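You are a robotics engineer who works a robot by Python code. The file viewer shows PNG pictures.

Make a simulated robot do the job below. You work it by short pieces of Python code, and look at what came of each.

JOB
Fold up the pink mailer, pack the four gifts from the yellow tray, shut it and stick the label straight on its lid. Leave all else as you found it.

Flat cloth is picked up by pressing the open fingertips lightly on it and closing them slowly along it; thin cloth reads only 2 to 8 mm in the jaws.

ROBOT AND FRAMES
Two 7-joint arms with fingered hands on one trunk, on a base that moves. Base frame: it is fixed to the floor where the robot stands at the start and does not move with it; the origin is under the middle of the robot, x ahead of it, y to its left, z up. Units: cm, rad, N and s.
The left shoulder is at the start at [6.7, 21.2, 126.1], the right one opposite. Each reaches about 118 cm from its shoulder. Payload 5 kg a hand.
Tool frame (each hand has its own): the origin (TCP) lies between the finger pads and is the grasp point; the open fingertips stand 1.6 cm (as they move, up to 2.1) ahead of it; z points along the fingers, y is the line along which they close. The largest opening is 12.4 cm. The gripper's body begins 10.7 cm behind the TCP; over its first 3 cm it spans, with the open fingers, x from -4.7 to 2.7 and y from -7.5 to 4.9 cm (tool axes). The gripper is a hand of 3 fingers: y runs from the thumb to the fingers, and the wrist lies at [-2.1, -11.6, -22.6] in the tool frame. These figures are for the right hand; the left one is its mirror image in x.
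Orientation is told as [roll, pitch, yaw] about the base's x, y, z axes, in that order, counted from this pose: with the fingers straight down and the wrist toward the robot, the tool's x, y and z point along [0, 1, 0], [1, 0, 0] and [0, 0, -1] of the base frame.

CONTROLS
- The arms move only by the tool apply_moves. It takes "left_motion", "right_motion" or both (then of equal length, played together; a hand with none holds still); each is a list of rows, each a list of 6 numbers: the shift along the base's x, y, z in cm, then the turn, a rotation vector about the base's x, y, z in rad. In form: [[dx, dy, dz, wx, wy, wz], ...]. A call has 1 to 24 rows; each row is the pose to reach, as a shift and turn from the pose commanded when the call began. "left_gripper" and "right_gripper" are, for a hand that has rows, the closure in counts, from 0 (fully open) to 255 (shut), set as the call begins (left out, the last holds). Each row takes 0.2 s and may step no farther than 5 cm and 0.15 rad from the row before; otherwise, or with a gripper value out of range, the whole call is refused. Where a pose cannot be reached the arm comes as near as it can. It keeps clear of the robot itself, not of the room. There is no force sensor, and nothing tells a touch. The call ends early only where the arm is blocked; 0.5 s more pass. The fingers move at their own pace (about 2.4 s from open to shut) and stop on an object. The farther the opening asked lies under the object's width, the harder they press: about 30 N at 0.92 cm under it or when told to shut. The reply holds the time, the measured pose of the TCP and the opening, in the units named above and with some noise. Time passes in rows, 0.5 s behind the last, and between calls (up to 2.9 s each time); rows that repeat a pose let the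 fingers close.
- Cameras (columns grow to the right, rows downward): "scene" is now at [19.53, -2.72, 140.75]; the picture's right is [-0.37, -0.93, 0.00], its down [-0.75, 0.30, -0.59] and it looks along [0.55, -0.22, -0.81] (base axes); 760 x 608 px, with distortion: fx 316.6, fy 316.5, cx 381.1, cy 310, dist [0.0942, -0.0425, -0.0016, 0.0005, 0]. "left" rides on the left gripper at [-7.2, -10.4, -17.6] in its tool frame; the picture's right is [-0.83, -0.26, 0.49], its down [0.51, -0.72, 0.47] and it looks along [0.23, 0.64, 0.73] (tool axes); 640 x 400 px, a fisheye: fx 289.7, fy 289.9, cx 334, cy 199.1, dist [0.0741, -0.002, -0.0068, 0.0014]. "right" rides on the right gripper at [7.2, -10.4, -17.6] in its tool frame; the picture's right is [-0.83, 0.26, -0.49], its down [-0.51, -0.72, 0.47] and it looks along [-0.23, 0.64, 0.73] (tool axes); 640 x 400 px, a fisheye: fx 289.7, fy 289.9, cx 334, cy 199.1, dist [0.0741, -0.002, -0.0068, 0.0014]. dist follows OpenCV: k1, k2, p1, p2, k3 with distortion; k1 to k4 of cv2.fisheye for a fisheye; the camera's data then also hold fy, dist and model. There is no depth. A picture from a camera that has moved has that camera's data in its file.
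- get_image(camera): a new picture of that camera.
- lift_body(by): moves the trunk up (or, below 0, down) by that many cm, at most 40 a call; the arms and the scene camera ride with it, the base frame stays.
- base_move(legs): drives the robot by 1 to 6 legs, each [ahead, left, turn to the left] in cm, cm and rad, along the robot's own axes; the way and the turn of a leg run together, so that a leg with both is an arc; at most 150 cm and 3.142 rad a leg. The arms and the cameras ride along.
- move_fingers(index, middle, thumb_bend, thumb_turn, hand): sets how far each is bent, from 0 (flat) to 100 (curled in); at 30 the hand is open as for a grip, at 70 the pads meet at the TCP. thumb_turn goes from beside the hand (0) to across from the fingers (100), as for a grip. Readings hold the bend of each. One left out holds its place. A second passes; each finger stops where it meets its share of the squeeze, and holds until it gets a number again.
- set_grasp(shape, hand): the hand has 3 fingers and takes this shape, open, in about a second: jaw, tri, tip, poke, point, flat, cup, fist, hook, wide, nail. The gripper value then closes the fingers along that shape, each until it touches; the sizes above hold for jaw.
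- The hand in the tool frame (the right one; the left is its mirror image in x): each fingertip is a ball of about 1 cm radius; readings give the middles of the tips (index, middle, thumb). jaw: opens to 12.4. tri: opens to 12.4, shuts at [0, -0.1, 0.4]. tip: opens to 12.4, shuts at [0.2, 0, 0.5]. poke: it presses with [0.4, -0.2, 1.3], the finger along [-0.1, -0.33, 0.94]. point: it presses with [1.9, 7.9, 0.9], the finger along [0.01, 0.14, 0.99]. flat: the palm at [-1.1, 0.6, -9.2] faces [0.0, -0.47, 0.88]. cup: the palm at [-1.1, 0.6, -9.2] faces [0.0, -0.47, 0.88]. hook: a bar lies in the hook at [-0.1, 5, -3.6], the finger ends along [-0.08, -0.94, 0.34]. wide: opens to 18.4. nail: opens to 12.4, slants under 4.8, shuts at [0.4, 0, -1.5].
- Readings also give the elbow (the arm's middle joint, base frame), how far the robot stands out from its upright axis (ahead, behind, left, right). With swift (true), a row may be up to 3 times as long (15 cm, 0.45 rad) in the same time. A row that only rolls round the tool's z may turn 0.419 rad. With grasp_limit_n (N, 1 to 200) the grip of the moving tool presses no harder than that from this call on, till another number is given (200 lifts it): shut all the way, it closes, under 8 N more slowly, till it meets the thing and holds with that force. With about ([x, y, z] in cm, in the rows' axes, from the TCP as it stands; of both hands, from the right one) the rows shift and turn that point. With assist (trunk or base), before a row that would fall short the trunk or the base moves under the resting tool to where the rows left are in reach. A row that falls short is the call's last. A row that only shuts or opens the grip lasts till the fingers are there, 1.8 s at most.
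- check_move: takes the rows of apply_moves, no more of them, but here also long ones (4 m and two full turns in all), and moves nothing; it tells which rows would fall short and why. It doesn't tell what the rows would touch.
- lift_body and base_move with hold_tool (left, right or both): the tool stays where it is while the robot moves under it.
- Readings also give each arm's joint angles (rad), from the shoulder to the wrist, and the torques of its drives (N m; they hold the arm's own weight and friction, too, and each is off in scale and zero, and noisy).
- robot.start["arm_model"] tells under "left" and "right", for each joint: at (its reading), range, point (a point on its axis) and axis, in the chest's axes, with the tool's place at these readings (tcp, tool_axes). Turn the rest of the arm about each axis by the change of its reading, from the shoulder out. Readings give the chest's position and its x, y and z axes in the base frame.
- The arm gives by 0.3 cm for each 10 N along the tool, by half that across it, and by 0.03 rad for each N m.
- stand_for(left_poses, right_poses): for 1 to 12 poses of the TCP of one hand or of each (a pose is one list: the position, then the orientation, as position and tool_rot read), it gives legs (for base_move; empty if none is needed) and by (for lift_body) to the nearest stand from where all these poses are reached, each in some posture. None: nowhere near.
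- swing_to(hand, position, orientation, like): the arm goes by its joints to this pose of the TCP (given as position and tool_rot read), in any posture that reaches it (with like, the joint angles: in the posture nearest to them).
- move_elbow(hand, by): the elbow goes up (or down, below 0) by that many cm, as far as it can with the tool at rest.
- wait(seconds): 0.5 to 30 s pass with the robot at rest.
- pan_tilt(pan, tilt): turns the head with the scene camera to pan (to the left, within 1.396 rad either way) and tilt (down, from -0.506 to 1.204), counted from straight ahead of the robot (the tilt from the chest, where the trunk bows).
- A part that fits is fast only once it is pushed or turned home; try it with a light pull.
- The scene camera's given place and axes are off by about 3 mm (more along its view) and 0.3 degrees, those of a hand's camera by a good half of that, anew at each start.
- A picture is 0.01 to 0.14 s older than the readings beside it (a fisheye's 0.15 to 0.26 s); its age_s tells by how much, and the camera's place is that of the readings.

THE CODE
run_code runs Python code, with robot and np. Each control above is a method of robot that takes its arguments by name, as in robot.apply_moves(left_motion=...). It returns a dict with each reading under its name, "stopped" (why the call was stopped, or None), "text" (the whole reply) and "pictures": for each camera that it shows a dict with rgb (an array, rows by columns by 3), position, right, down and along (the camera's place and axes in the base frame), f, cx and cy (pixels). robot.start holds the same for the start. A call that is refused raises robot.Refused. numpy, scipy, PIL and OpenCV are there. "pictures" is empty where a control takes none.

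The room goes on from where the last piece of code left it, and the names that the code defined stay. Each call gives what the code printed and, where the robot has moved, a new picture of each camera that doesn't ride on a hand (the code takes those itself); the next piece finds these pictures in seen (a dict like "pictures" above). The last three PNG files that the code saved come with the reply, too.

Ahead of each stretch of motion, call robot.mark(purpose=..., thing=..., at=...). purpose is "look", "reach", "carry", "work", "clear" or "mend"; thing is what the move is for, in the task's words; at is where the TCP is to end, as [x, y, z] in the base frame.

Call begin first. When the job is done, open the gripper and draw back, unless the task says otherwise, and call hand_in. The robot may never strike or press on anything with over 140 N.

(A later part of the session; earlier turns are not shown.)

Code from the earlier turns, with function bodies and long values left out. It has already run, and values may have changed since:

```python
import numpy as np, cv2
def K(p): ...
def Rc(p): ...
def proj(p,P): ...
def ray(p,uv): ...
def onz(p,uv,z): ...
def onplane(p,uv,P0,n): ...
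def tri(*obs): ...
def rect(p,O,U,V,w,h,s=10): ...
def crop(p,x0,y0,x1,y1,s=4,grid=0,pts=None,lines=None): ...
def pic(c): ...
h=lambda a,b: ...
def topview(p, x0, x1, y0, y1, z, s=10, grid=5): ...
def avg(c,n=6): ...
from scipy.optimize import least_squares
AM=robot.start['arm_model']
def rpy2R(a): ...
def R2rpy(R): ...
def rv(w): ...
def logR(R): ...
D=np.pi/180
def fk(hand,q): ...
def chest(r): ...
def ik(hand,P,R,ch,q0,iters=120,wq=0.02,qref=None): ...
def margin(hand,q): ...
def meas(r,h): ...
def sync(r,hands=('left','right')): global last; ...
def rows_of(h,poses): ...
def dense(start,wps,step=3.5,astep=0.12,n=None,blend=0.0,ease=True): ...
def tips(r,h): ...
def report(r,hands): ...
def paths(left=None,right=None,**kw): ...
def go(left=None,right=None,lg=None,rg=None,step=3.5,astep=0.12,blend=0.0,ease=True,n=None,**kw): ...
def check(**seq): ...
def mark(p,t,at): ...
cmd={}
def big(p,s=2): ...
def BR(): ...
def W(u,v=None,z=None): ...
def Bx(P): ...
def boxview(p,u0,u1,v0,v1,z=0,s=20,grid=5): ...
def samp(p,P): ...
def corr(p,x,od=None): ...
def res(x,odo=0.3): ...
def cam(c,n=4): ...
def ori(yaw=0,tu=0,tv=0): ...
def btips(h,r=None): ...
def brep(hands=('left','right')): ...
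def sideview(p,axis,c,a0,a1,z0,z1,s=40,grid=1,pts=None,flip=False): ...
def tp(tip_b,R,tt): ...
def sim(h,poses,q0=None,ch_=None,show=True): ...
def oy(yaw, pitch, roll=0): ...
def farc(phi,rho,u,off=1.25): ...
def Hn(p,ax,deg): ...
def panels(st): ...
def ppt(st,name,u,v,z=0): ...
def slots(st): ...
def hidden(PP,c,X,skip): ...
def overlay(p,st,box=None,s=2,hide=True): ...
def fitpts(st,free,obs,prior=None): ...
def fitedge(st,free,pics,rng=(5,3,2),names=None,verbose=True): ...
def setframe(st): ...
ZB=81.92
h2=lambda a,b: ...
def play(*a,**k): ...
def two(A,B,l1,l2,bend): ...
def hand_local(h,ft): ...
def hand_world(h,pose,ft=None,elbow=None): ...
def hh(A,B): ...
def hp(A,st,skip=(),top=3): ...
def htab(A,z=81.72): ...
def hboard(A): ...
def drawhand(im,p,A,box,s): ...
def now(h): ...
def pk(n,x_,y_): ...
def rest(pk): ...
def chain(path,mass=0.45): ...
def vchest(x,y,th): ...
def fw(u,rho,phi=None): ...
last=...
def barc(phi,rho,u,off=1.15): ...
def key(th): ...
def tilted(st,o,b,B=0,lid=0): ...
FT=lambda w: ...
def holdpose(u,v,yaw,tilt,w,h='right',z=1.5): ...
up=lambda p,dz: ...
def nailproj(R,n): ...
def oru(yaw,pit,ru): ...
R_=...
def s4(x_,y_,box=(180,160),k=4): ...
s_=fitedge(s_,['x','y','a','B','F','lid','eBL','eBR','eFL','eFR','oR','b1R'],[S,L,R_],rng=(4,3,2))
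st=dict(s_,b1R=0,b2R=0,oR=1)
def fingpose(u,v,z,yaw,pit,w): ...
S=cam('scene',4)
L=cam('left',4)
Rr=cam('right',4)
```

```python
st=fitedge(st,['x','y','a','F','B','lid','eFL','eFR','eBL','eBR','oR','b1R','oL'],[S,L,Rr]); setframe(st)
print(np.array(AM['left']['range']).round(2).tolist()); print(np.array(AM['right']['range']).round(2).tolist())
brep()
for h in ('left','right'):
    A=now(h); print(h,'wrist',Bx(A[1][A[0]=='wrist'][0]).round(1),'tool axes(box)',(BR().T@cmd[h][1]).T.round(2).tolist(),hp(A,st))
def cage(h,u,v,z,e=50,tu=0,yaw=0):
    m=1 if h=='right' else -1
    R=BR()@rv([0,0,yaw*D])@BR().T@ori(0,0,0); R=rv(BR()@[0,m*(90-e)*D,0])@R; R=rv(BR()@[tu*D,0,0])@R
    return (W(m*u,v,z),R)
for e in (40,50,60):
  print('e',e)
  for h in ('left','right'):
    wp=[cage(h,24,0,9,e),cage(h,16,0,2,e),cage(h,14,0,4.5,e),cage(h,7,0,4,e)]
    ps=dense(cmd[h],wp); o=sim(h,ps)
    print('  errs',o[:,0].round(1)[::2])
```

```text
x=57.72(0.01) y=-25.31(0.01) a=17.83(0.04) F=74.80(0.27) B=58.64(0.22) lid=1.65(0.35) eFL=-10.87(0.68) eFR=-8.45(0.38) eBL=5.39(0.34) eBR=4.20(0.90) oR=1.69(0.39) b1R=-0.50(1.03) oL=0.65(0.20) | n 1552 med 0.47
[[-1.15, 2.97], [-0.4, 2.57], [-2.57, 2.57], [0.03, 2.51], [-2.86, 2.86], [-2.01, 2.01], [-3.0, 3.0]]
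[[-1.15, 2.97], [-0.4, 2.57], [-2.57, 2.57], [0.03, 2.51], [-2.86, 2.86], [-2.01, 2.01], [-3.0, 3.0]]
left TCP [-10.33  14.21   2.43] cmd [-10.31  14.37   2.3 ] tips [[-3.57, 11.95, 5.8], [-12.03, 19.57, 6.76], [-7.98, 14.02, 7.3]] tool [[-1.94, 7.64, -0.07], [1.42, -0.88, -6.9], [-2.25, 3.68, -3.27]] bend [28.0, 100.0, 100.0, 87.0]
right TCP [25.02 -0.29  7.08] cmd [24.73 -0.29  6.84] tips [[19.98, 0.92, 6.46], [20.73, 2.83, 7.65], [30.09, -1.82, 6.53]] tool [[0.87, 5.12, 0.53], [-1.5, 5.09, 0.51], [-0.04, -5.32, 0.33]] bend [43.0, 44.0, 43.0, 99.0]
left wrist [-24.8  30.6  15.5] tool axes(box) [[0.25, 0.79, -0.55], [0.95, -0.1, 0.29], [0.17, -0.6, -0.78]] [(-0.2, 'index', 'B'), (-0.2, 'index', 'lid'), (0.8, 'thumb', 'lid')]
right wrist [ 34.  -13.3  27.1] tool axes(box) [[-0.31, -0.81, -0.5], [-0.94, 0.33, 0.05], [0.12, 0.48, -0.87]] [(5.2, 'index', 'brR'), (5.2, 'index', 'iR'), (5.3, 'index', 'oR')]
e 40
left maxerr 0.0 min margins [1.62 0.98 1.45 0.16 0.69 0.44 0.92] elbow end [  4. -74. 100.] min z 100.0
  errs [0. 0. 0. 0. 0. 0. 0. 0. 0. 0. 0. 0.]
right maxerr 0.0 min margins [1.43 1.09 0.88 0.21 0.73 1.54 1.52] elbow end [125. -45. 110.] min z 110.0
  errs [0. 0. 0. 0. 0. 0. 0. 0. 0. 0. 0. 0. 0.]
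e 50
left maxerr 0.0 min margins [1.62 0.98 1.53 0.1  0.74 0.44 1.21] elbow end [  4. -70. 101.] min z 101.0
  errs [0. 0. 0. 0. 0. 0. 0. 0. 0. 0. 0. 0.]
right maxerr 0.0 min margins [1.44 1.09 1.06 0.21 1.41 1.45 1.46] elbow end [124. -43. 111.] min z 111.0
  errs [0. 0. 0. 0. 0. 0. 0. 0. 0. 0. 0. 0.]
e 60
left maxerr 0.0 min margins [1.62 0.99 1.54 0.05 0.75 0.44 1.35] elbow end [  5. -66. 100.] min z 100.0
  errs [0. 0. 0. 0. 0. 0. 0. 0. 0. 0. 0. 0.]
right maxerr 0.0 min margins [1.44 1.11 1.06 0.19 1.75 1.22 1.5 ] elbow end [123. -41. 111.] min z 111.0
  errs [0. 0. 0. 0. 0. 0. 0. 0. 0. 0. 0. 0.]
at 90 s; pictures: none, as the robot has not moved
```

```python
src='''
def polydist(Xl,poly):
    A=poly; B=np.roll(poly,-1,0); E=B-A; L2=(E*E).sum(1)
    d=Xl[:,None,:2]-A[None]; t=np.clip((d*E).sum(2)/L2,0,1); r=d-t[...,None]*E
    cr=E[:,0]*d[...,1]-E[:,1]*d[...,0]; inside=(cr>=0).all(1)|(cr<=0).all(1)
    return np.hypot(np.where(inside,0,np.sqrt((r*r).sum(2).min(1))),Xl[:,2]+.1)-.1
KC=dict(F=.52,B=.52,lid=1.0,tuck=1.0,dL=.6,dR=.6,eFL=.16,eFR=.16,eBL=.16,eBR=.16,oL=.4,oR=.4,b1L=.35,b2L=.35,b1R=.35,b2R=.35) # N cm per degree
def qs(st,rest,hands,free,names):
    st=dict(st); rest=dict(rest); out=[]
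    for n,X,r in hands:
        x0=np.array([st[k] for k in free],float)
        def pen(s):
            PP=panels(s); o=[]
            for k in names:
                T,_,poly=PP[k]
                if k=='F': poly=poly[[0,1,7,8]]
                o.append(np.maximum(0,r-polydist((X-T[:3,3])@T[:3,:3],poly)))
            return np.array(o)
        def f(x):
            s=dict(st); s.update(zip(free,x))
            e=[np.sqrt(KC[k]*D)*(s[k]-rest[k]) if k in KC else (.35 if k=='a' else 1.5)*(s[k]-st[k]) for k in free]
            return np.r_[e,8*pen(s).ravel(),0.01*(x-x0)]
        R_=least_squares(f,x0,max_nfev=25); st.update(zip(free,map(float,R_.x)))
        for k in free:
            if k in KC and st[k]>12 and 0.55*(st[k]-12)>rest[k]: rest[k]=0.55*(st[k]-12)
        p=pen(st); c=[(names[i],str(n[j]),int(j),round(float(64*p[i,j]),1)) for i,j in zip(*np.where(p>0.003))]
        out.append((dict(st),dict(rest),c))
    return out
def FTW(w):
    z=0.5-0.045*max(w-11,0)**2
    return [[0.85,w/2+1,z],[-1.6,w/2+1,z],[0,-w/2-1.05,z-.12]]
def ftm(h,ft): return np.array(ft)*[1 if h=='right' else -1,1,1]
def join(*As): return tuple(np.concatenate([A[i] for A in As]) for i in range(3))
def cagept(h,T,F,e,yaw=0):
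    """pose and opening that put the thumb tip at (v,z)=T[1:], the middle of the two finger tips at F[1:], at mean u"""
    T=np.array(T,float);F=np.array(F,float); d=F-T; w=np.hypot(d[1],d[2])-2.05
    tu=np.degrees(np.arctan2(d[2],d[1])); m=1 if h=='right' else -1
    P,R=cage(h,0,0,0,e,tu,yaw); ft=ftm(h,FTW(w)); mid=(ft[2]+(ft[0]+ft[1])/2)/2
    return (W((T+F)/2*[m,1,1])-R@mid,R),w
'''
open('lib6.py','w').write(src); exec(src)
import time
def runcage(keys,e,nper=6,show=3):
    K_=np.array(keys,float); t=np.linspace(0,len(K_)-1,(len(K_)-1)*nper+1); hands=[];ws=[]
    for x in t:
        k=np.array([np.interp(x,np.arange(len(K_)),K_[:,i]) for i in range(K_.shape[1])]); As=[]
        for h in ('left','right'):
            p,w=cagept(h,[k[0],k[1],k[2]],[k[0],k[3],k[4]],e); As.append(hand_world(h,p,ftm(h,FTW(w))))
        hands.append(join(*As)); ws.append((k[0],w))
    fr=['x','y','F','B','eFL','eFR','eBL','eBR']
    o=qs(st,st,hands,fr,['F','B','eFR','eBR','eFL','eBL','dR','dL','lid'])
    n1=len(As[0][0])
    for i in range(0,len(o),show):
        s,_,c=o[i]; print('u %.1f w %.1f'%ws[i],'dv %.1f'%Bx([s['x'],s['y'],ZB])[1],{k:round(s[k]) for k in fr[2:]},[(a,b,j-n1,f) for a,b,j,f in c if j>=n1])
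    return o
t0=time.time()
keys=[(20,-11.2,3,11.6,3),(17.2,-11.2,3,11.6,3),(16.3,-8,3,8.6,3.2),(14.8,-4.9,3.6,5.6,4.4),(11.3,-3.2,4,4.2,5),(8.5,-3.8,3.8,5.2,4.6),(7,-4.6,3.3,6.4,3.8)]
o=runcage(keys,50); print(time.time()-t0)
print([(i,str(n)) for i,n in enumerate(hand_local('right',FTW(8))[0])])
```

```text
u 20.0 w 20.7 dv 0.0 {'F': 75, 'B': 59, 'eFL': -11, 'eFR': -8, 'eBL': 5, 'eBR': 4} []
u 18.6 w 20.7 dv 0.0 {'F': 75, 'B': 59, 'eFL': -11, 'eFR': -8, 'eBL': 5, 'eBR': 4} []
u 17.2 w 20.7 dv -0.8 {'F': 78, 'B': 58, 'eFL': -4, 'eFR': -4, 'eBL': 9, 'eBR': -2} [('eBR', 'index', 6, 1.9), ('eBR', 'index', 7, 0.5), ('eBR', 'index', 8, 0.5)]
u 16.8 w 17.7 dv -1.6 {'F': 80, 'B': 62, 'eFL': 22, 'eFR': 16, 'eBL': 11, 'eBR': 8} [('eFR', 'thumb', 28, 1.0), ('eBR', 'index', 6, 0.2)]
u 16.3 w 14.6 dv -2.0 {'F': 75, 'B': 68, 'eFL': 10, 'eFR': 10, 'eBL': 19, 'eBR': 19} [('eBR', 'index', 6, 0.4)]
u 15.6 w 11.5 dv -3.1 {'F': 75, 'B': 69, 'eFL': 9, 'eFR': 9, 'eBL': 19, 'eBR': 17} [('eBR', 'index', 6, 0.5)]
u 14.8 w 8.5 dv -4.3 {'F': 75, 'B': 70, 'eFL': 9, 'eFR': 9, 'eBL': 13, 'eBR': 13} [('eBR', 'index', 10, 0.5)]
u 13.1 w 6.9 dv -5.4 {'F': 75, 'B': 82, 'eFL': 9, 'eFR': 9, 'eBL': 6, 'eBR': 4} [('dR', 'index', 1, 3.7), ('dR', 'index', 2, 0.5)]
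u 11.3 w 5.4 dv -7.1 {'F': 75, 'B': 99, 'eFL': 9, 'eFR': 9, 'eBL': 5, 'eBR': 4} [('dR', 'palm', 41, 1.8)]
u 9.9 w 6.2 dv -7.7 {'F': 75, 'B': 95, 'eFL': 9, 'eFR': 9, 'eBL': 5, 'eBR': 4} [('dR', 'thumb', 22, 39.3), ('dR', 'thumb', 23, 2.9), ('dR', 'palm', 41, 84.5), ('dR', 'palm', 42, 42.0)]
u 8.5 w 7.0 dv -9.3 {'F': 75, 'B': 86, 'eFL': 9, 'eFR': 9, 'eBL': 5, 'eBR': 4} [('dR', 'thumb', 22, 20.1), ('dR', 'palm', 41, 65.2), ('dR', 'palm', 42, 8.6)]
u 7.8 w 8.0 dv -9.8 {'F': 75, 'B': 83, 'eFL': 9, 'eFR': 9, 'eBL': 5, 'eBR': 4} [('dR', 'palm', 41, 31.2)]
u 7.0 w 9.0 dv -9.2 {'F': 75, 'B': 84, 'eFL': 9, 'eFR': 9, 'eBL': 5, 'eBR': 4} [('dR', 'thumb', 22, 13.8), ('dR', 'palm', 40, 0.7), ('dR', 'palm', 41, 77.0), ('dR', 'palm', 42, 17.6)]
12.942711591720581
[(0, 'index'), (1, 'index'), (2, 'index'), (3, 'index'), (4, 'index'), (5, 'index'), (6, 'index'), (7, 'index'), (8, 'index'), (9, 'index'), (10, 'index'), (11, 'middle'), (12, 'middle'), (13, 'middle'), (14, 'middle'), (15, 'middle'), (16, 'middle'), (17, 'middle'), (18, 'middle'), (19, 'middle'), (20, 'middle'), (21, 'middle'), (22, 'thumb'), (23, 'thumb'), (24, 'thumb'), (25, 'thumb'), (26, 'thumb'), (27, 'thumb'), (28, 'thumb'), (29, 'thumb'), (30, 'thumb'), (31, 'thumb'), (32, 'thumb'), (33, 'palm'), (34, 'palm'), (35, 'palm'), (36, 'palm'), (37, 'palm'), (38, 'palm'), (39, 'palm'), (40, 'palm'), (41, 'palm'), (42, 'palm'), (43, 'palm'), (44, 'palm'), (45, 'flange'), (46, 'wrist'), (47, 'cam'), (48, 'cam'), (49, 'cam'), (50, 'cam'), (51, 'cam'), (52, 'cam'), (53, 'cam')]
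at 90 s; pictures: none, as the robot has not moved
```

```python
def lidneed(A,s0,B=146):
    s=dict(s0); s['B']=B
    for l in range(-70,4,1):
        s['lid']=l
        if hp(A,s,skip=('base','F','oL','oR','eFL','eFR','iR','brR'),top=1)[0][0]<0: return l-1,hp(A,s,skip=('base','F'),top=1)
    return 3,None
for w in (8,10,12.4):
  for yaw in (0,12):
    for pit in (0,8,15):
      for v in (-5.0,):
        p,ft=fingpose(-2,v,1.2,yaw,pit,w); A=hand_world('right',p,ft)
        th=Bx(p[0]+p[1]@ft[2]); 
        fwc=hp(A,st,skip=[k for k in panels(st) if k!='F'],top=1)
        p7=(p[0]+BR()@[0,7,0],p[1]); o=sim('right',dense(cmd['right'],[p7]),show=False)
        print(w,yaw,pit,v,'lid',lidneed(A,st),'thumb',th.round(1),'F',fwc,'ik',o[-1,0].round(1),o[-1,4].round(2),'elb',o[-1,8:11].round())
```

```text
8 0 0 -5.0 lid (-20, [(-0.1, 'middle', 'lid')]) thumb [ -2.4 -15.1   1.3] F [(1.6, 'index', 'F')] ik 0.0 0.15 elb [105. -34.  97.]
8 0 8 -5.0 lid (-13, [(-0.2, 'middle', 'lid')]) thumb [ -2.4 -15.   -0.1] F [(1.6, 'index', 'F')] ik 0.0 0.13 elb [106. -37.  94.]
8 0 15 -5.0 lid (-8, [(-0.1, 'middle', 'lid')]) thumb [ -2.4 -14.7  -1.3] F [(0.9, 'index', 'F')] ik 0.0 0.12 elb [107. -41.  92.]
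8 12 0 -5.0 lid (-22, [(-0.1, 'palm', 'lid')]) thumb [ -0.3 -14.9   1.3] F [(1.3, 'index', 'F')] ik 0.0 0.14 elb [109. -34. 100.]
8 12 8 -5.0 lid (-15, [(-0.1, 'palm', 'lid')]) thumb [ -0.3 -14.8  -0.1] F [(1.3, 'index', 'F')] ik 0.0 0.11 elb [110. -37.  98.]
8 12 15 -5.0 lid (-9, [(-0.2, 'palm', 'lid')]) thumb [ -0.3 -14.6  -1.3] F [(0.6, 'index', 'F')] ik 0.0 0.1 elb [112. -41.  96.]
10 0 0 -5.0 lid (-16, [(-0.2, 'palm', 'lid')]) thumb [ -2.4 -17.    1.3] F [(1.6, 'index', 'F')] ik 0.0 0.13 elb [105. -35.  97.]
10 0 8 -5.0 lid (-10, [(-0.1, 'palm', 'lid')]) thumb [ -2.4 -16.9  -0.4] F [(0.9, 'index', 'F')] ik 0.0 0.11 elb [106. -38.  94.]
10 0 15 -5.0 lid (-4, [(-0.2, 'palm', 'lid')]) thumb [ -2.4 -16.7  -1.8] F [(-0.0, 'index', 'F')] ik 0.0 0.11 elb [107. -41.  92.]
10 12 0 -5.0 lid (-18, [(-0.1, 'palm', 'lid')]) thumb [  0.1 -16.9   1.3] F [(1.3, 'index', 'F')] ik 0.0 0.12 elb [109. -34. 100.]
10 12 8 -5.0 lid (-11, [(-0.2, 'palm', 'lid')]) thumb [  0.1 -16.8  -0.4] F [(0.7, 'index', 'F')] ik 0.0 0.09 elb [111. -38.  97.]
10 12 15 -5.0 lid (-5, [(-0.3, 'palm', 'lid')]) thumb [  0.1 -16.5  -1.8] F [(-0.2, 'index', 'F')] ik 0.0 0.09 elb [112. -41.  95.]
12.4 0 0 -5.0 lid (-12, [(-0.2, 'palm', 'lid')]) thumb [ -2.4 -19.4   1.3] F [(0.7, 'index', 'F')] ik 0.0 0.11 elb [105. -35.  96.]
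12.4 0 8 -5.0 lid (-6, [(-0.1, 'palm', 'lid')]) thumb [ -2.4 -19.3  -0.7] F [(-0.2, 'index', 'F')] ik 0.0 0.09 elb [106. -39.  93.]
12.4 0 15 -5.0 lid (0, [(-0.3, 'palm', 'lid')]) thumb [ -2.4 -19.   -2.4] F [(-0.9, 'index', 'F')] ik 0.0 0.09 elb [107. -42.  91.]
12.4 12 0 -5.0 lid (-14, [(-0.1, 'palm', 'lid')]) thumb [  0.6 -19.2   1.3] F [(0.5, 'index', 'F')] ik 0.0 0.1 elb [110. -35. 100.]
12.4 12 8 -5.0 lid (-7, [(-0.2, 'palm', 'lid')]) thumb [  0.6 -19.1  -0.7] F [(-0.4, 'index', 'F')] ik 0.0 0.07 elb [111. -38.  97.]
12.4 12 15 -5.0 lid (-2, [(-0.1, 'palm', 'lid')]) thumb [  0.5 -18.8  -2.4] F [(-1.1, 'index', 'F')] ik 0.0 0.07 elb [113. -42.  95.]
at 90 s; pictures: none, as the robot has not moved
```

```python
wr=[(W(14,-3.5,11.5),ori(42,12,0)),(W(-1.5,-5.6,11.0),oy(4,-5)),(W(-2.3,-5.7,4.0),oy(2,0)),(W(-2.3,2.4,3.6),oy(0,0))]
pr=dense(cmd['right'],wr,step=3.6,astep=0.13,blend=2.0)
n=len(pr); print(n)
Pl,Rl=cmd['left']; tl=np.clip((np.arange(1,n+1)-(n-11))/8,0,1); tl=tl*tl*(3-2*tl)
pl=[(Pl+BR()@np.array([0.6,8.6,0])*t,Rl) for t in tl]
o=sim('right',pr); o2=sim('left',pl)
for i,p in enumerate(pr):
    A=hand_world('right',p,FT(min(12.4,8.4+i)),o[i,8:11]); print(i,Bx(p[0]).round(1),hp(A,st,top=2),htab(A),hboard(A)[0],round(tl[i],2))
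r=check(left=pl,right=pr)
```

```text
17
right maxerr 0.9 min margins [1.44 0.98 1.06 0.   1.85 0.15 1.75] elbow end [103. -33.  97.] min z 96.0
left maxerr 0.0 min margins [1.47 0.79 1.54 0.74 0.75 0.28 1.87] elbow end [ 22. -39. 105.] min z 102.0
0 [24.3 -0.4  7. ] [(5.2, 'index', 'brR'), (5.2, 'index', 'iR')] (5.5, 'thumb') 12.4 0.0
1 [22.9 -0.8  7.6] [(5.5, 'thumb', 'iR'), (6.0, 'index', 'oR')] (5.9, 'thumb') 13.8 0.0
2 [20.7 -1.5  8.6] [(6.0, 'thumb', 'iR'), (7.2, 'middle', 'eBR')] (6.6, 'thumb') 16.3 0.0
3 [18.4 -2.2  9.6] [(6.4, 'thumb', 'eFR'), (6.9, 'thumb', 'iR')] (7.4, 'thumb') 19.2 0.0
4 [16.1 -2.9 10.6] [(4.5, 'thumb', 'eFR'), (7.8, 'thumb', 'iR')] (8.2, 'thumb') 22.2 0.0
5 [13.7 -3.5 11.4] [(3.3, 'thumb', 'eFR'), (6.5, 'thumb', 'F')] (9.0, 'thumb') 25.3 0.0
6 [10.9 -3.9 11.4] [(2.5, 'thumb', 'eFR'), (3.7, 'thumb', 'F')] (9.3, 'thumb') 28.5 0.04
7 [ 8.2 -4.3 11.3] [(2.4, 'thumb', 'F'), (2.5, 'thumb', 'eFR')] (9.5, 'thumb') 31.8 0.16
8 [ 5.4 -4.7 11.2] [(3.0, 'thumb', 'F'), (4.2, 'thumb', 'eFR')] (9.7, 'thumb') 29.8 0.32
9 [ 2.6 -5.  11.1] [(3.5, 'thumb', 'F'), (7.2, 'thumb', 'eFR')] (9.7, 'index') 26.7 0.5
10 [-0.1 -5.4 11. ] [(4.0, 'thumb', 'F'), (8.8, 'middle', 'B')] (9.3, 'index') 24.2 0.68
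11 [-1.7 -5.6  9.2] [(3.0, 'thumb', 'F'), (7.1, 'index', 'base')] (7.4, 'index') 23.5 0.84
12 [-2.1 -5.6  5.7] [(1.4, 'thumb', 'F'), (3.9, 'index', 'base')] (4.2, 'index') 24.3 0.96
13 [-2.3 -3.8  3.9] [(-0.7, 'thumb', 'F'), (2.3, 'index', 'base')] (2.6, 'index') 24.4 1.0
14 [-2.3 -0.4  3.7] [(-0.5, 'thumb', 'F'), (1.1, 'index', 'B')] (2.4, 'index') 23.9 1.0
15 [-2.3  1.7  3.6] [(-0.8, 'index', 'B'), (-0.8, 'middle', 'B')] (2.3, 'index') 23.5 1.0
16 [-2.3  2.4  3.6] [(-0.9, 'middle', 'B'), (-0.8, 'index', 'B')] (2.3, 'index') 23.4 1.0
right hand would fall short: row 8, 9, 10, 11, 12 (row 8: joint 4 at its end (1 is at the shoulder); short by 2.7 cm and 0.122 rad; another posture of the arm reaches the last pose; with assist the robot looks for a place from which the rows are in reach)
left fingertips at the last pose, as now bent (base frame): [[48.7, -6.7, 87.6], [38.2, -2.1, 88.6], [43.8, -6.1, 89.2]]
right fingertips at the last pose, as now bent (base frame): [[52.5, -19.2, 85.1], [54.7, -18.4, 85.1], [56.4, -28.8, 85.2]]
at 90 s; pictures: scene
```

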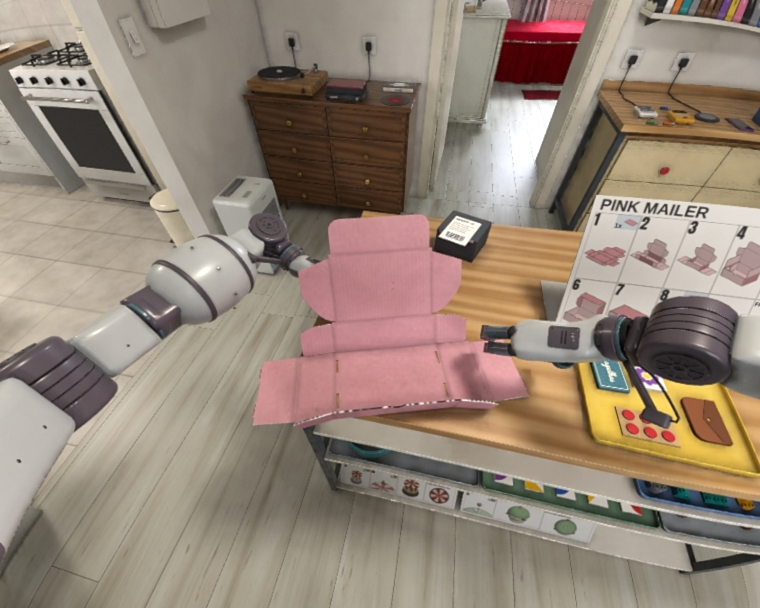

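```python
wr=[(W(17,-5.2,7.0),oy(28,-10)),(W(3,-5.4,5.2),oy(8,-13)),(W(-2.3,-4.6,4.4),oy(3,-12)),(W(-2.3,2.8,3.6),oy(0,-3))]
pr=dense(cmd['right'],wr,step=3.4,astep=0.13,blend=1.5)
n=len(pr); print(n)
Pl,Rl=cmd['left']; tl=np.clip((np.arange(1,n+1)-(n-10))/8,0,1); tl=tl*tl*(3-2*tl)
pl=[(Pl+BR()@np.array([0.6,8.6,0])*t,Rl) for t in tl]
o=sim('right',pr); o2=sim('left',pl)
for i,p in enumerate(pr):
    A=hand_world('right',p,FT(min(12.4,8.4+i)),o[i,8:11]); print(i,Bx(p[0]).round(1),hp(A,st,top=2),htab(A),hboard(A)[0],round(tl[i],2),o[i,4].round(2))
r=check(left=pl,right=pr)
```

```text
19
right maxerr 0.0 min margins [1.43 1.03 1.06 0.11 1.85 0.37 1.59] elbow end [104. -28. 106.] min z 106.0
left maxerr 0.0 min margins [1.47 0.79 1.54 0.74 0.75 0.28 1.87] elbow end [ 22. -39. 105.] min z 102.0
0 [24.6 -0.4  6.8] [(5.0, 'index', 'brR'), (5.0, 'index', 'iR')] (5.4, 'thumb') 12.1 0.0 0.2
1 [24.  -0.7  6.9] [(5.0, 'index', 'brR'), (5.0, 'index', 'oR')] (5.3, 'thumb') 12.7 0.0 0.19
2 [23.2 -1.3  6.9] [(5.1, 'index', 'oR'), (5.1, 'thumb', 'iR')] (5.4, 'thumb') 14.0 0.0 0.17
3 [22.2 -1.9  6.9] [(5.0, 'thumb', 'iR'), (5.1, 'index', 'oR')] (5.5, 'index') 15.6 0.0 0.15
4 [21.2 -2.5  6.9] [(5.0, 'index', 'oR'), (5.1, 'thumb', 'iR')] (5.4, 'index') 17.3 0.0 0.14
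5 [20.2 -3.2  6.9] [(4.9, 'index', 'oR'), (5.3, 'middle', 'oR')] (5.2, 'index') 19.2 0.0 0.13
6 [19.2 -3.8  7. ] [(4.7, 'index', 'oR'), (4.8, 'thumb', 'eFR')] (5.0, 'index') 21.0 0.0 0.12
7 [18.2 -4.4  7. ] [(3.6, 'thumb', 'eFR'), (4.5, 'index', 'oR')] (4.8, 'index') 22.4 0.0 0.12
8 [17.1 -5.   7. ] [(2.7, 'thumb', 'eFR'), (4.2, 'index', 'oR')] (4.5, 'index') 22.9 0.0 0.13
9 [14.4 -5.2  6.7] [(1.5, 'thumb', 'eFR'), (3.7, 'middle', 'oR')] (4.1, 'index') 24.8 0.04 0.11
10 [11.2 -5.3  6.3] [(1.3, 'thumb', 'eFR'), (2.0, 'thumb', 'F')] (3.6, 'index') 27.2 0.16 0.11
11 [ 8.  -5.3  5.8] [(1.2, 'thumb', 'F'), (1.7, 'thumb', 'eFR')] (3.1, 'index') 29.0 0.32 0.11
12 [ 4.9 -5.4  5.4] [(1.2, 'thumb', 'F'), (2.3, 'index', 'base')] (2.6, 'index') 28.0 0.5 0.12
13 [ 1.7 -5.2  5. ] [(0.8, 'thumb', 'F'), (1.8, 'index', 'base')] (2.1, 'index') 25.6 0.68 0.14
14 [-1.4 -4.6  4.5] [(0.0, 'thumb', 'F'), (1.4, 'index', 'base')] (1.7, 'index') 23.7 0.84 0.17
15 [-2.3 -2.2  4.1] [(-1.0, 'thumb', 'F'), (1.3, 'index', 'base')] (1.7, 'index') 23.2 0.96 0.21
16 [-2.3  0.6  3.8] [(0.0, 'index', 'B'), (0.0, 'middle', 'B')] (1.8, 'index') 23.1 1.0 0.24
17 [-2.3  2.2  3.7] [(-1.0, 'middle', 'B'), (-0.8, 'index', 'B')] (1.9, 'index') 23.0 1.0 0.27
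18 [-2.3  2.8  3.6] [(-1.1, 'index', 'B'), (-1.0, 'middle', 'B')] (1.9, 'index') 22.9 1.0 0.27
every row is in reach
left fingertips at the last pose, as now bent (base frame): [[48.7, -6.7, 87.6], [38.2, -2.1, 88.6], [43.8, -6.1, 89.2]]
right fingertips at the last pose, as now bent (base frame): [[52.3, -18.8, 84.9], [54.6, -18.1, 84.9], [56.3, -28.5, 85.5]]
at 90 s; pictures: scene
```

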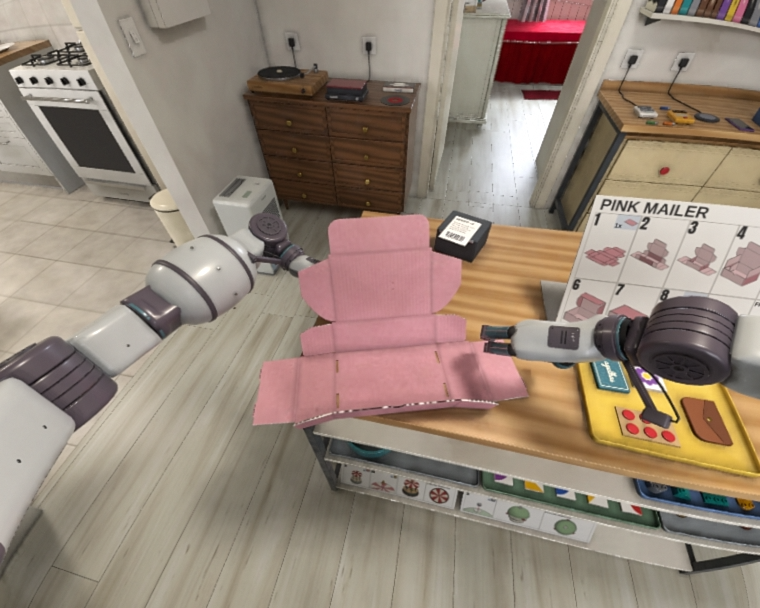

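```python
wr=[(W(17,-5.2,7.0),oy(30,-10)),(W(3,-5.6,5.2),oy(8,-13)),(W(-2.1,-5.4,4.4),oy(3,-12)),(W(-2.2,2.8,3.6),oy(0,-3))]
pr=dense(cmd['right'],wr,step=3.4,astep=0.135,blend=1.5)
n=len(pr); Pl,Rl=cmd['left']; tl=np.clip((np.arange(1,n+1)-(n-10))/8,0,1); tl=tl*tl*(3-2*tl)
pl=[(Pl+BR()@np.array([0.6,8.6,0])*t,Rl) for t in tl]
mark('mend','pink mailer: push it back from the table edge',pr[-1][0])
r=play(left=pl,right=pr,rg=0)
S=cam('scene',4); L=cam('left',4); Rr=cam('right',4)
s1=dict(st); s1['x'],s1['y']=W(0,7,0)[:2]; s1['a']=15.5
s1=fitedge(s1,['x','y','a'],[S,L,Rr],rng=(10,7,5,3))
overlay(S,s1,(230,170,580,450),4).save('s.png'); overlay(L,s1).save('l.png'); overlay(Rr,s1).save('r.png')
```

```text
left P [41.42 -6.7  84.19] rpy [-35.4 -17.   11.9] err [-0.02 -0.28 -0.03] [-0.  -0.2  0. ] w 11.9 elb [ 21. -39. 105.] marg 0.28
right P [ 54.73 -23.28  85.62] rpy [ -0.1   3.  107.8] err [-0.03  0.04  0.1 ] [-0.  -0.1 -0.1] w 11.55 elb [104. -27. 107.] marg 0.28
x=56.36(0.02) y=-19.15(0.02) a=9.87(0.06) | n 821 med 0.55
at 95 s; pictures: scene, s.png, l.png, r.png
```

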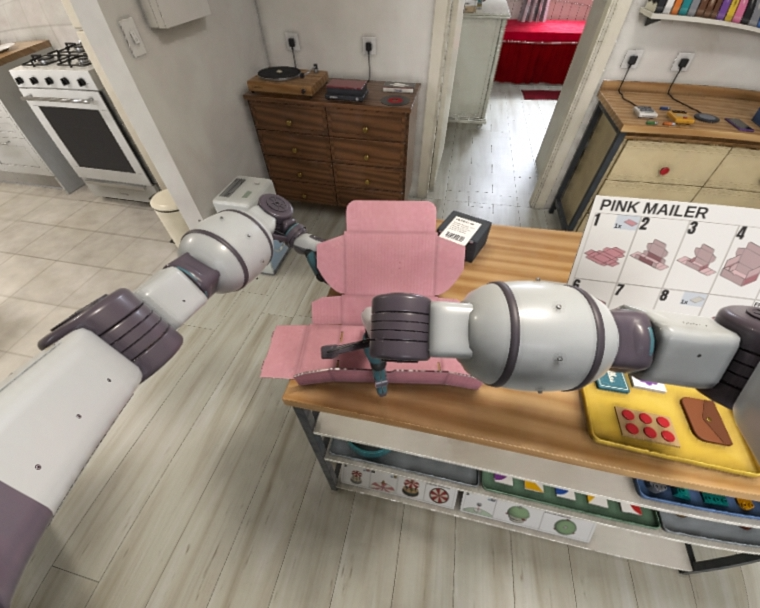

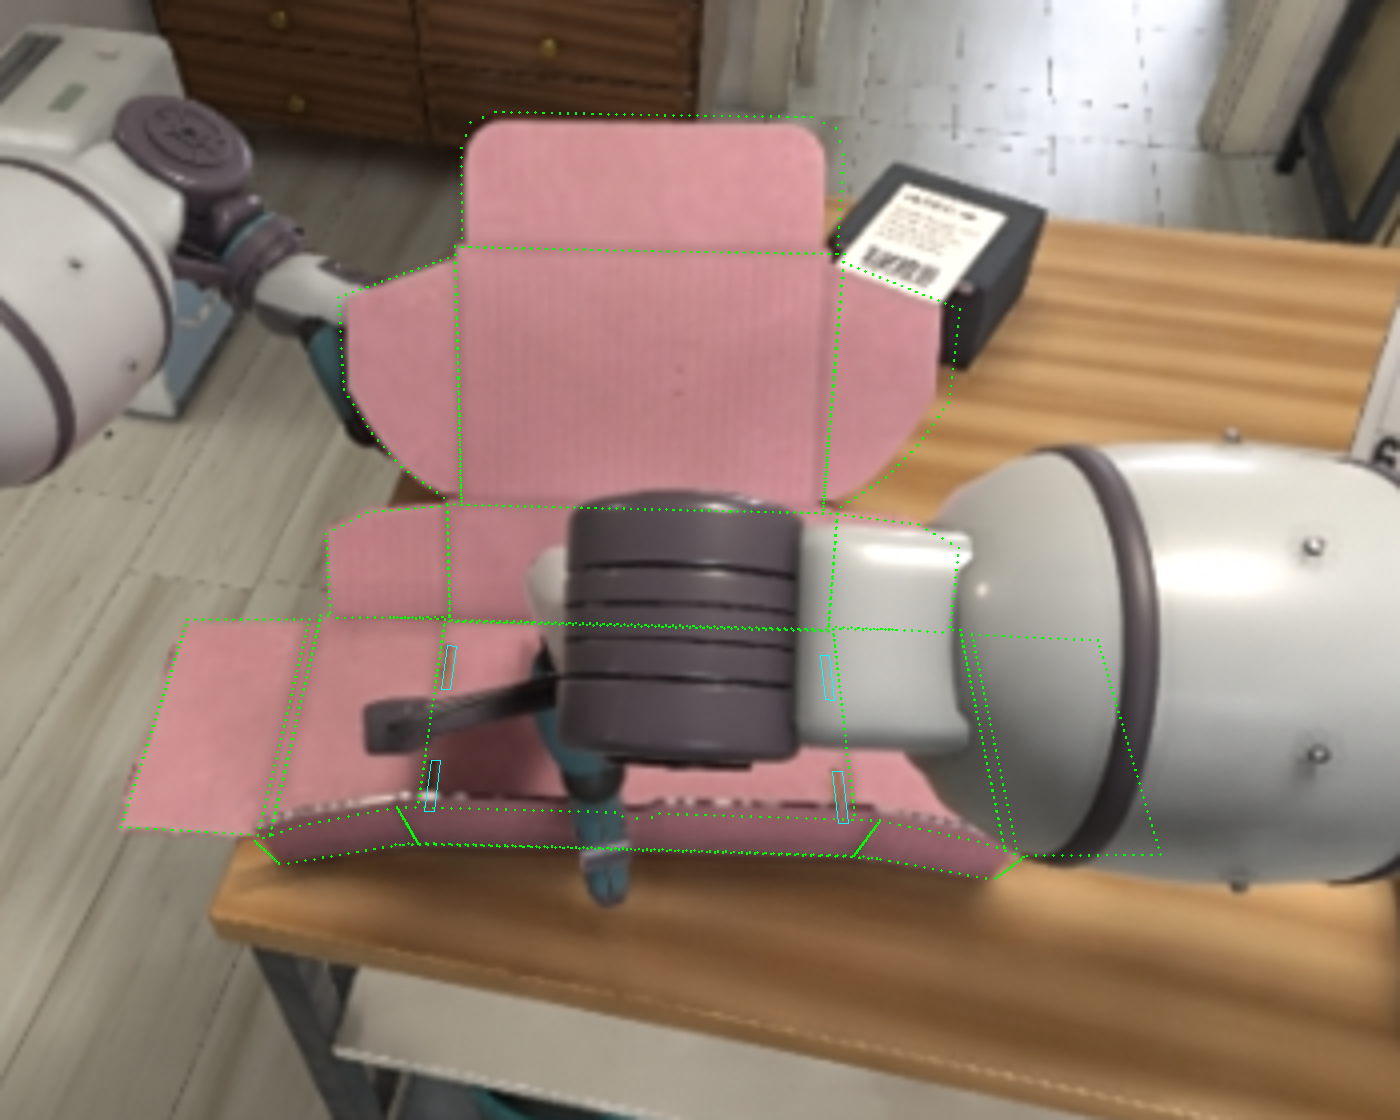

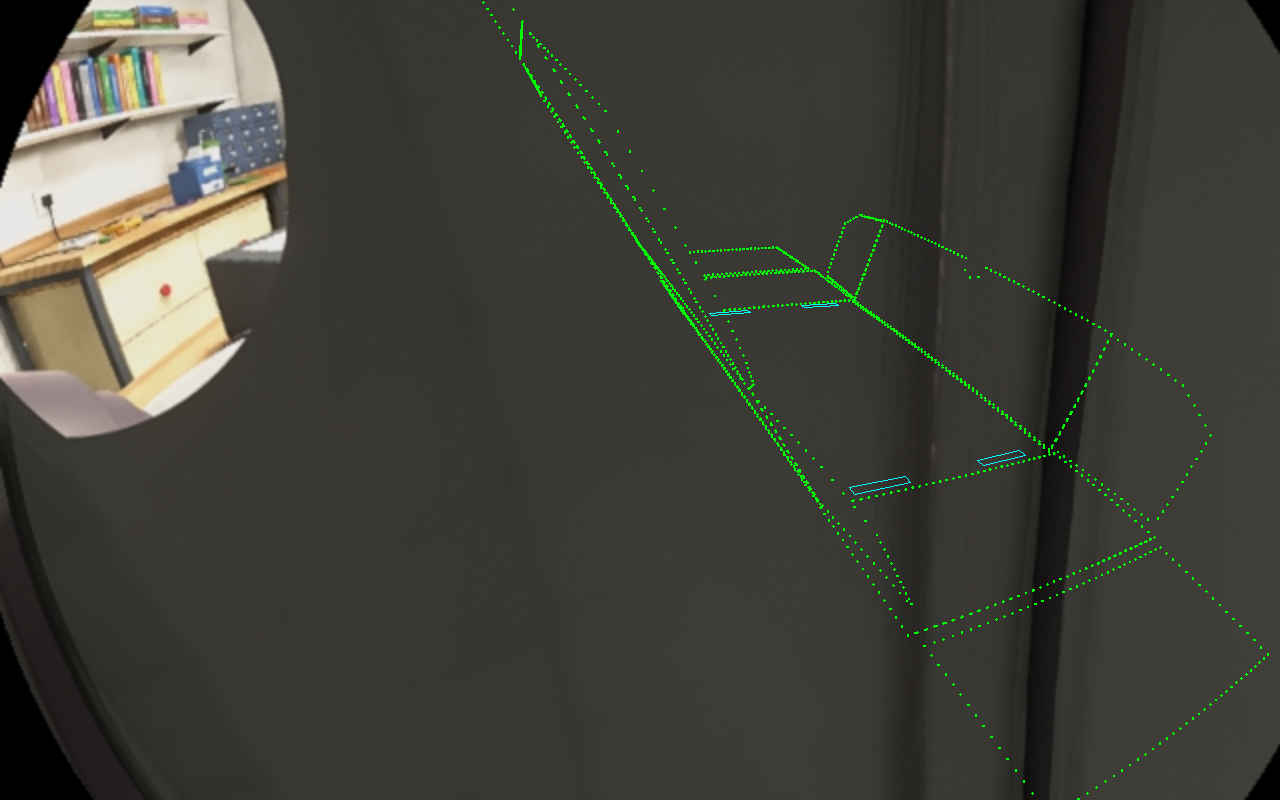

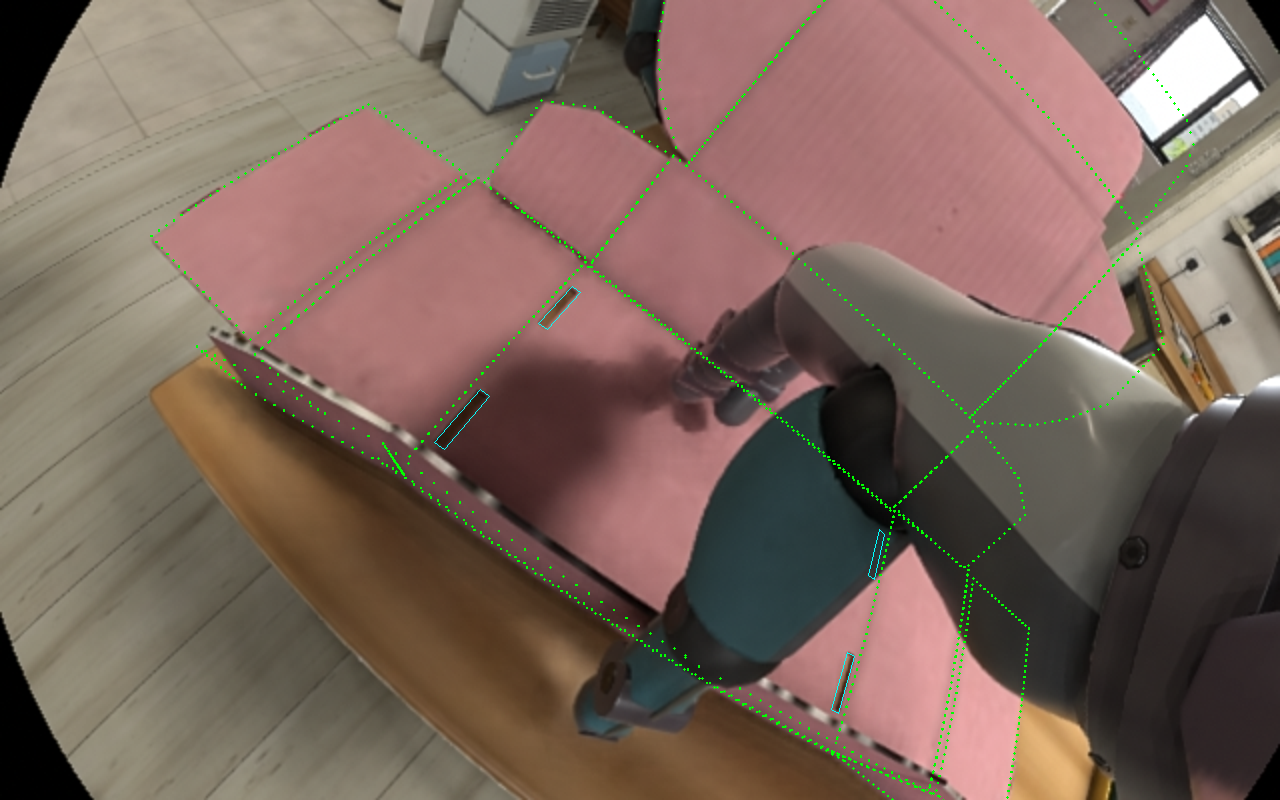

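```python
s2=dict(s1); s2['F']=82; s2['B']=56; s2['lid']=-3
s2=fitedge(s2,['x','y','a','F','B','lid','tuck','eFL','eFR','eBL','oL'],[S,Rr],rng=(10,7,5,3,2))
st=s2; setframe(st); brep()
for h in ('left','right'): print(h,hp(now(h),st,top=4))
print(last['text'])
overlay(S,s2,(230,170,580,450),4).save('s.png'); overlay(Rr,s2).save('r.png')
```

```text
x=56.28(0.02) y=-19.17(0.02) a=10.15(0.06) F=79.02(0.18) B=49.61(1.26) lid=3.28(2.03) tuck=-2.81(1.36) eFL=-8.79(0.43) eFR=-8.28(0.81) eBL=5.04(2.14) oL=0.59(0.25) | n 872 med 0.33
left TCP [-12.43  14.9    2.27] cmd [-12.36  15.17   2.3 ] tips [[-5.42, 13.56, 5.64], [-14.83, 19.98, 6.6], [-10.07, 15.03, 7.14]] tool [[-1.94, 7.64, -0.07], [1.42, -0.88, -6.9], [-2.25, 3.68, -3.27]] bend [28.0, 100.0, 100.0, 87.0]
right TCP [-2.25 -3.77  3.7 ] cmd [-2.22 -3.82  3.6 ] tips [[-4.01, 3.0, 2.92], [-1.59, 3.58, 2.84], [-1.38, -10.88, 3.88]] tool [[0.85, 6.98, 0.41], [-1.63, 7.23, 0.48], [0.08, -7.16, 0.2]] bend [31.0, 30.0, 35.0, 97.0]
left [(0.0, 'index', 'lid'), (0.2, 'thumb', 'lid'), (0.3, 'index', 'B'), (0.3, 'thumb', 'dL')]
right [(-0.4, 'thumb', 'F'), (1.7, 'middle', 'base'), (1.8, 'index', 'base'), (3.7, 'middle', 'B')]
time: 94.3
left_position: [41.42, -6.7, 84.19]
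left_tool_rot: [-0.618, -0.297, 0.207]
left_gripper_width: 11.9
left_shape: point
left_bend: [28.0, 100.0, 100.0, 87.0]
left_fingertips: [[-1.94, 7.64, -0.07], [1.42, -0.88, -6.9], [-2.25, 3.68, -3.27]]
left_joint angles: [1.484, 0.391, -1.012, 0.784, 2.073, -1.73, -1.126]
left_joint torques: [52.82, 7.15, 14.39, 6.1, 1.73, -0.37, -0.2]
left_elbow: [21.48, -39.09, 104.68]
right_position: [54.73, -23.28, 85.62]
right_tool_rot: [-0.001, 0.053, 1.881]
right_gripper_width: 11.55
right_shape: jaw
right_bend: [31.0, 30.0, 35.0, 97.0]
right_fingertips: [[0.85, 6.98, 0.41], [-1.63, 7.23, 0.48], [0.08, -7.16, 0.2]]
right_joint angles: [1.515, 0.632, -1.478, 2.238, 0.538, -1.573, 1.428]
right_joint torques: [42.93, 3.04, 11.77, 4.35, -1.23, 0.37, -0.14]
right_elbow: [103.99, -27.23, 106.59]
left joints allow a turn about the tool's z of: [0.349, -3.665]
right joints allow a turn about the tool's z of: [1.396, -4.363]
trunk travel left (down, up): [-45.3, 11.1]
robot x, y, heading: [66.37, -77.93, 1.765]
stands out: [94.8, 26.0, 45.6, 54.3]
chest position: [65.51, -73.11, 126.84]
chest axes: [[-0.1749, 0.8862, -0.429], [-0.9811, -0.1935, 0.0001], [-0.0829, 0.4209, 0.9033]]
head pan, tilt: [0.0, 0.852]
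at 95 s; pictures: s.png, r.png
```

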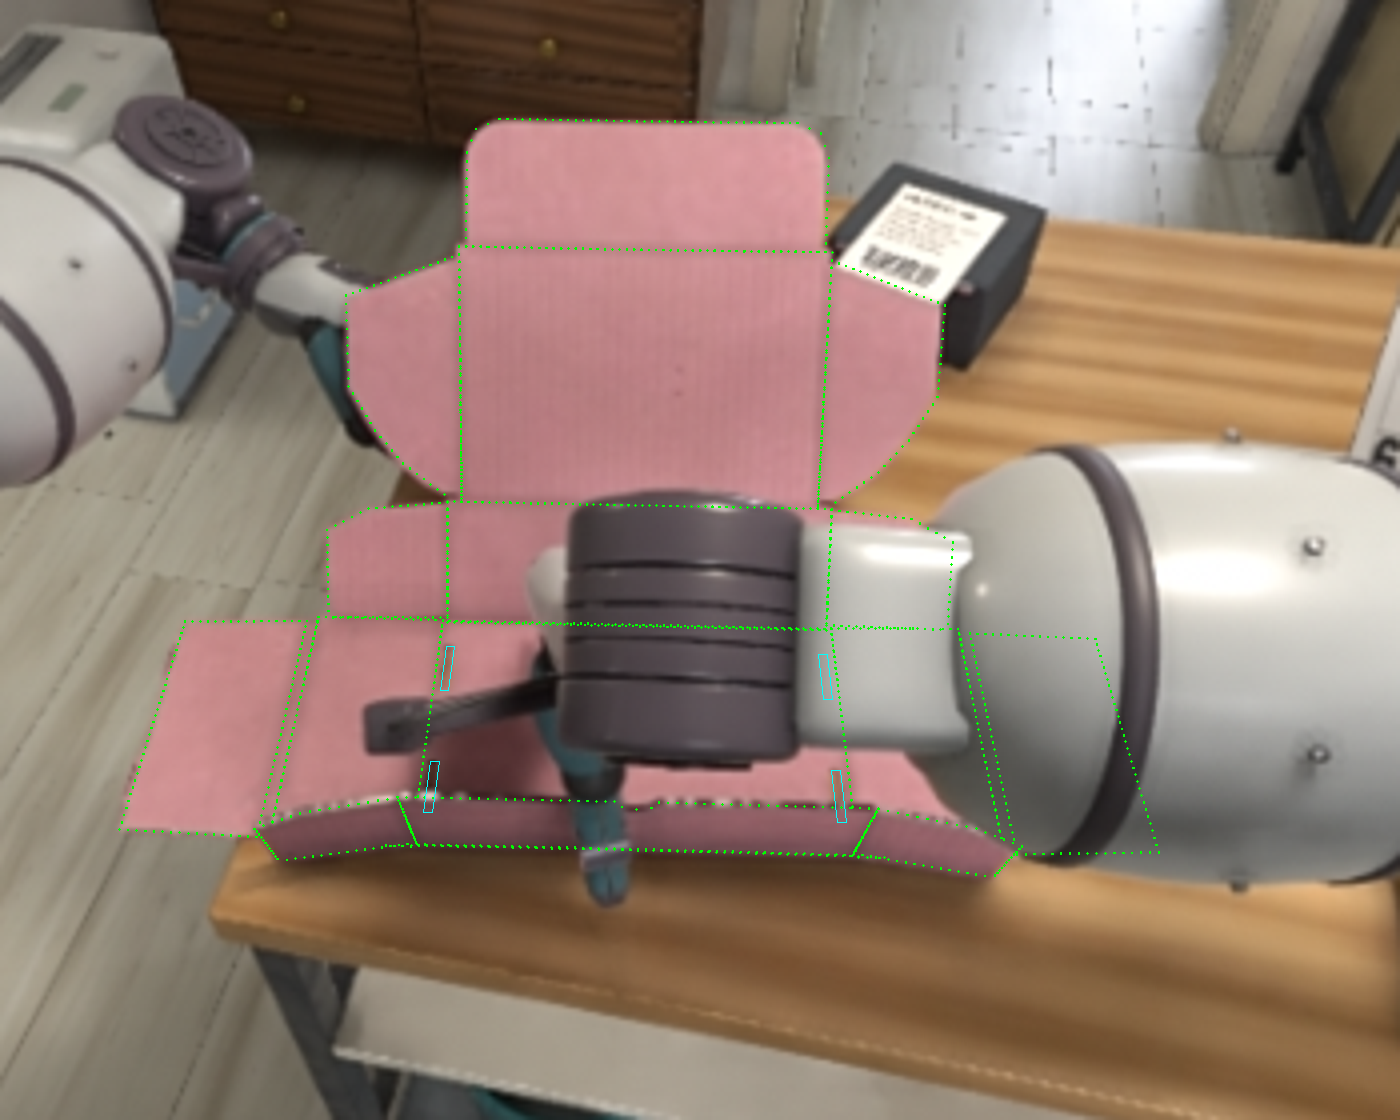

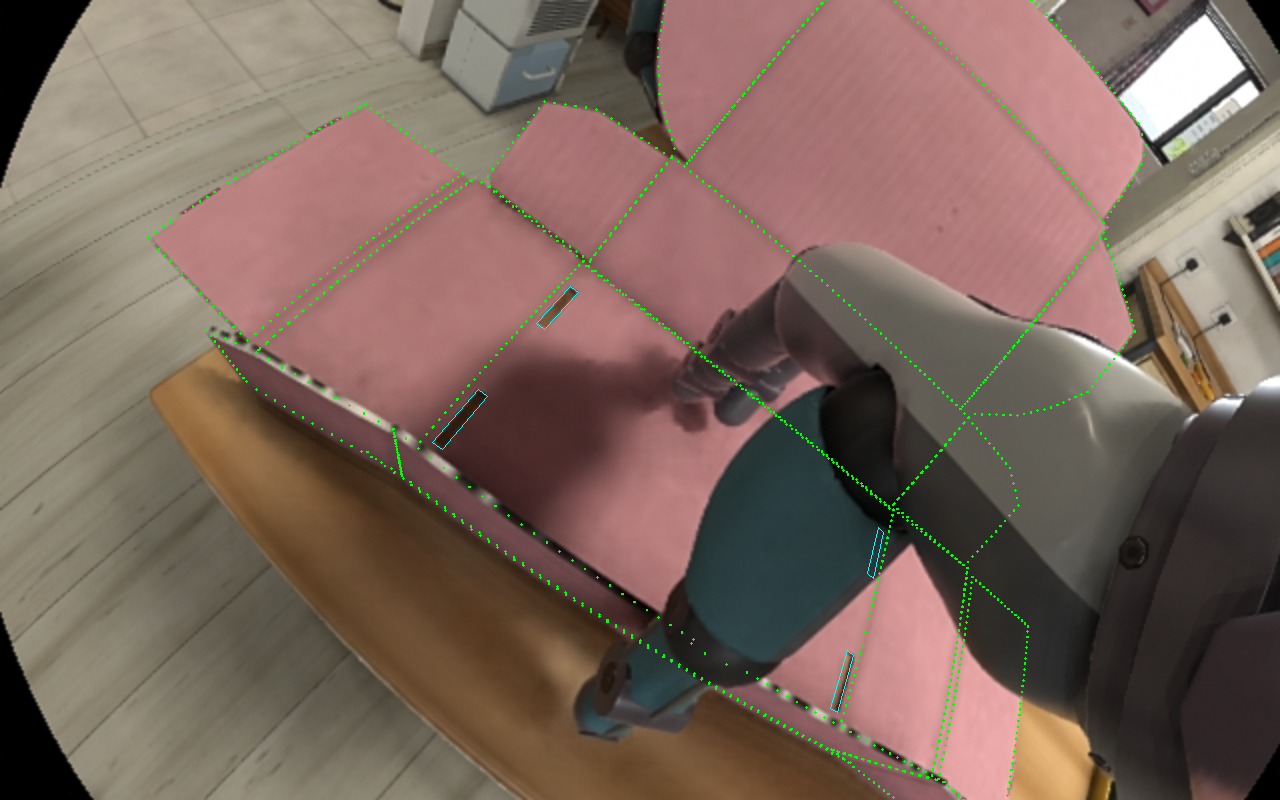

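```python
PTl=np.array(last['left_fingertips'][0]); Rl=cmd['left'][1]
pH,ftH=fingpose(-2.6,-4.9,0.65,0,3,12.4)
pr=dense(cmd['right'],[(pH[0]+[0,0,1.9]+BR()@[0,1.0,0],pH[1]),pH],step=2.6,blend=1.0)
o=sim('right',pr)
AH=hand_world('right',up(pH,.7),ftH,o[-1,8:11]); print(hp(AH,st),htab(AH),lidneed(AH,st))
def lor(phi): 
    t=np.clip((phi-55)/80,0,1); return rv([0,0,14*t*D])@rv(BR()@[8*t*D,0,0])@Rl
phis=np.linspace(55,146,10); sw=[tp(barc(f,5.6,-2.8),lor(f),PTl) for f in phis]
o2=sim('left',dense(cmd['left'],sw,n=20))
for f,p in zip(phis,sw):
    s=dict(st); s['B']=f; s['lid']=min(0,lidneed(AH,st,f)[0]); q,e,pts=ik('left',*p,chest(last),last['left_joint angles'])
    A=hand_world('left',p,None,pts[3]); print(round(f),s['lid'],hp(A,s,top=3),htab(A),hh(A,AH),q.round(2)[3:])
r=check(right=pr)
```

```text
right maxerr 0.0 min margins [1.47 0.97 0.96 0.13 2.37 0.19 1.33] elbow end [101. -29. 102.] min z 102.0
[(0.0, 'index', 'F'), (0.2, 'index', 'base'), (0.2, 'middle', 'base')] (0.5, 'index') (-10, [(-0.3, 'palm', 'lid')])
left maxerr 0.0 min margins [1.48 0.79 1.55 0.75 0.79 0.28 1.88] elbow end [ 10. -54. 100.] min z 100.0
55 0 [(0.2, 'index', 'B'), (0.3, 'index', 'lid'), (0.4, 'thumb', 'B')] (2.6, 'middle') (14.6, 'index', 'middle') [ 0.89  2.07 -1.66 -1.09]
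65 0 [(0.1, 'index', 'B'), (0.6, 'index', 'lid'), (0.6, 'thumb', 'B')] (3.3, 'middle') (13.9, 'index', 'middle') [ 0.99  2.07 -1.61 -1.04]
75 0 [(0.1, 'index', 'B'), (0.7, 'index', 'lid'), (0.7, 'thumb', 'B')] (4.0, 'middle') (13.1, 'index', 'middle') [ 1.09  2.07 -1.55 -1.  ]
85 0 [(0.1, 'index', 'B'), (0.5, 'thumb', 'B'), (0.8, 'thumb', 'lid')] (4.4, 'middle') (12.2, 'index', 'middle') [ 1.18  2.07 -1.5  -0.96]
95 0 [(0.0, 'index', 'B'), (0.3, 'thumb', 'B'), (0.8, 'thumb', 'lid')] (4.7, 'middle') (11.3, 'index', 'middle') [ 1.26  2.06 -1.44 -0.93]
106 0 [(0.0, 'index', 'B'), (0.1, 'thumb', 'B'), (0.8, 'thumb', 'eBL')] (4.8, 'thumb') (10.3, 'index', 'middle') [ 1.34  2.05 -1.39 -0.9 ]
116 0 [(-0.1, 'thumb', 'B'), (-0.0, 'index', 'B'), (0.6, 'thumb', 'eBL')] (4.6, 'index') (9.3, 'index', 'middle') [ 1.41  2.04 -1.33 -0.87]
126 0 [(-0.3, 'thumb', 'B'), (-0.0, 'index', 'B'), (0.5, 'thumb', 'eBL')] (4.3, 'index') (8.3, 'index', 'middle') [ 1.47  2.02 -1.28 -0.85]
136 0 [(-0.3, 'thumb', 'B'), (-0.1, 'index', 'B'), (0.3, 'thumb', 'lid')] (3.8, 'index') (7.4, 'index', 'middle') [ 1.53  2.01 -1.23 -0.83]
146 -10 [(-0.3, 'thumb', 'B'), (-0.1, 'index', 'B'), (0.3, 'thumb', 'lid')] (3.2, 'index') (6.5, 'index', 'middle') [ 1.54  2.   -1.22 -0.84]
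every row is in reach
right fingertips at the last pose, as now bent (base frame): [[53.4, -24.9, 82.8], [55.8, -24.3, 82.7], [56.7, -38.8, 82.2]]
at 97 s; pictures: scene
```

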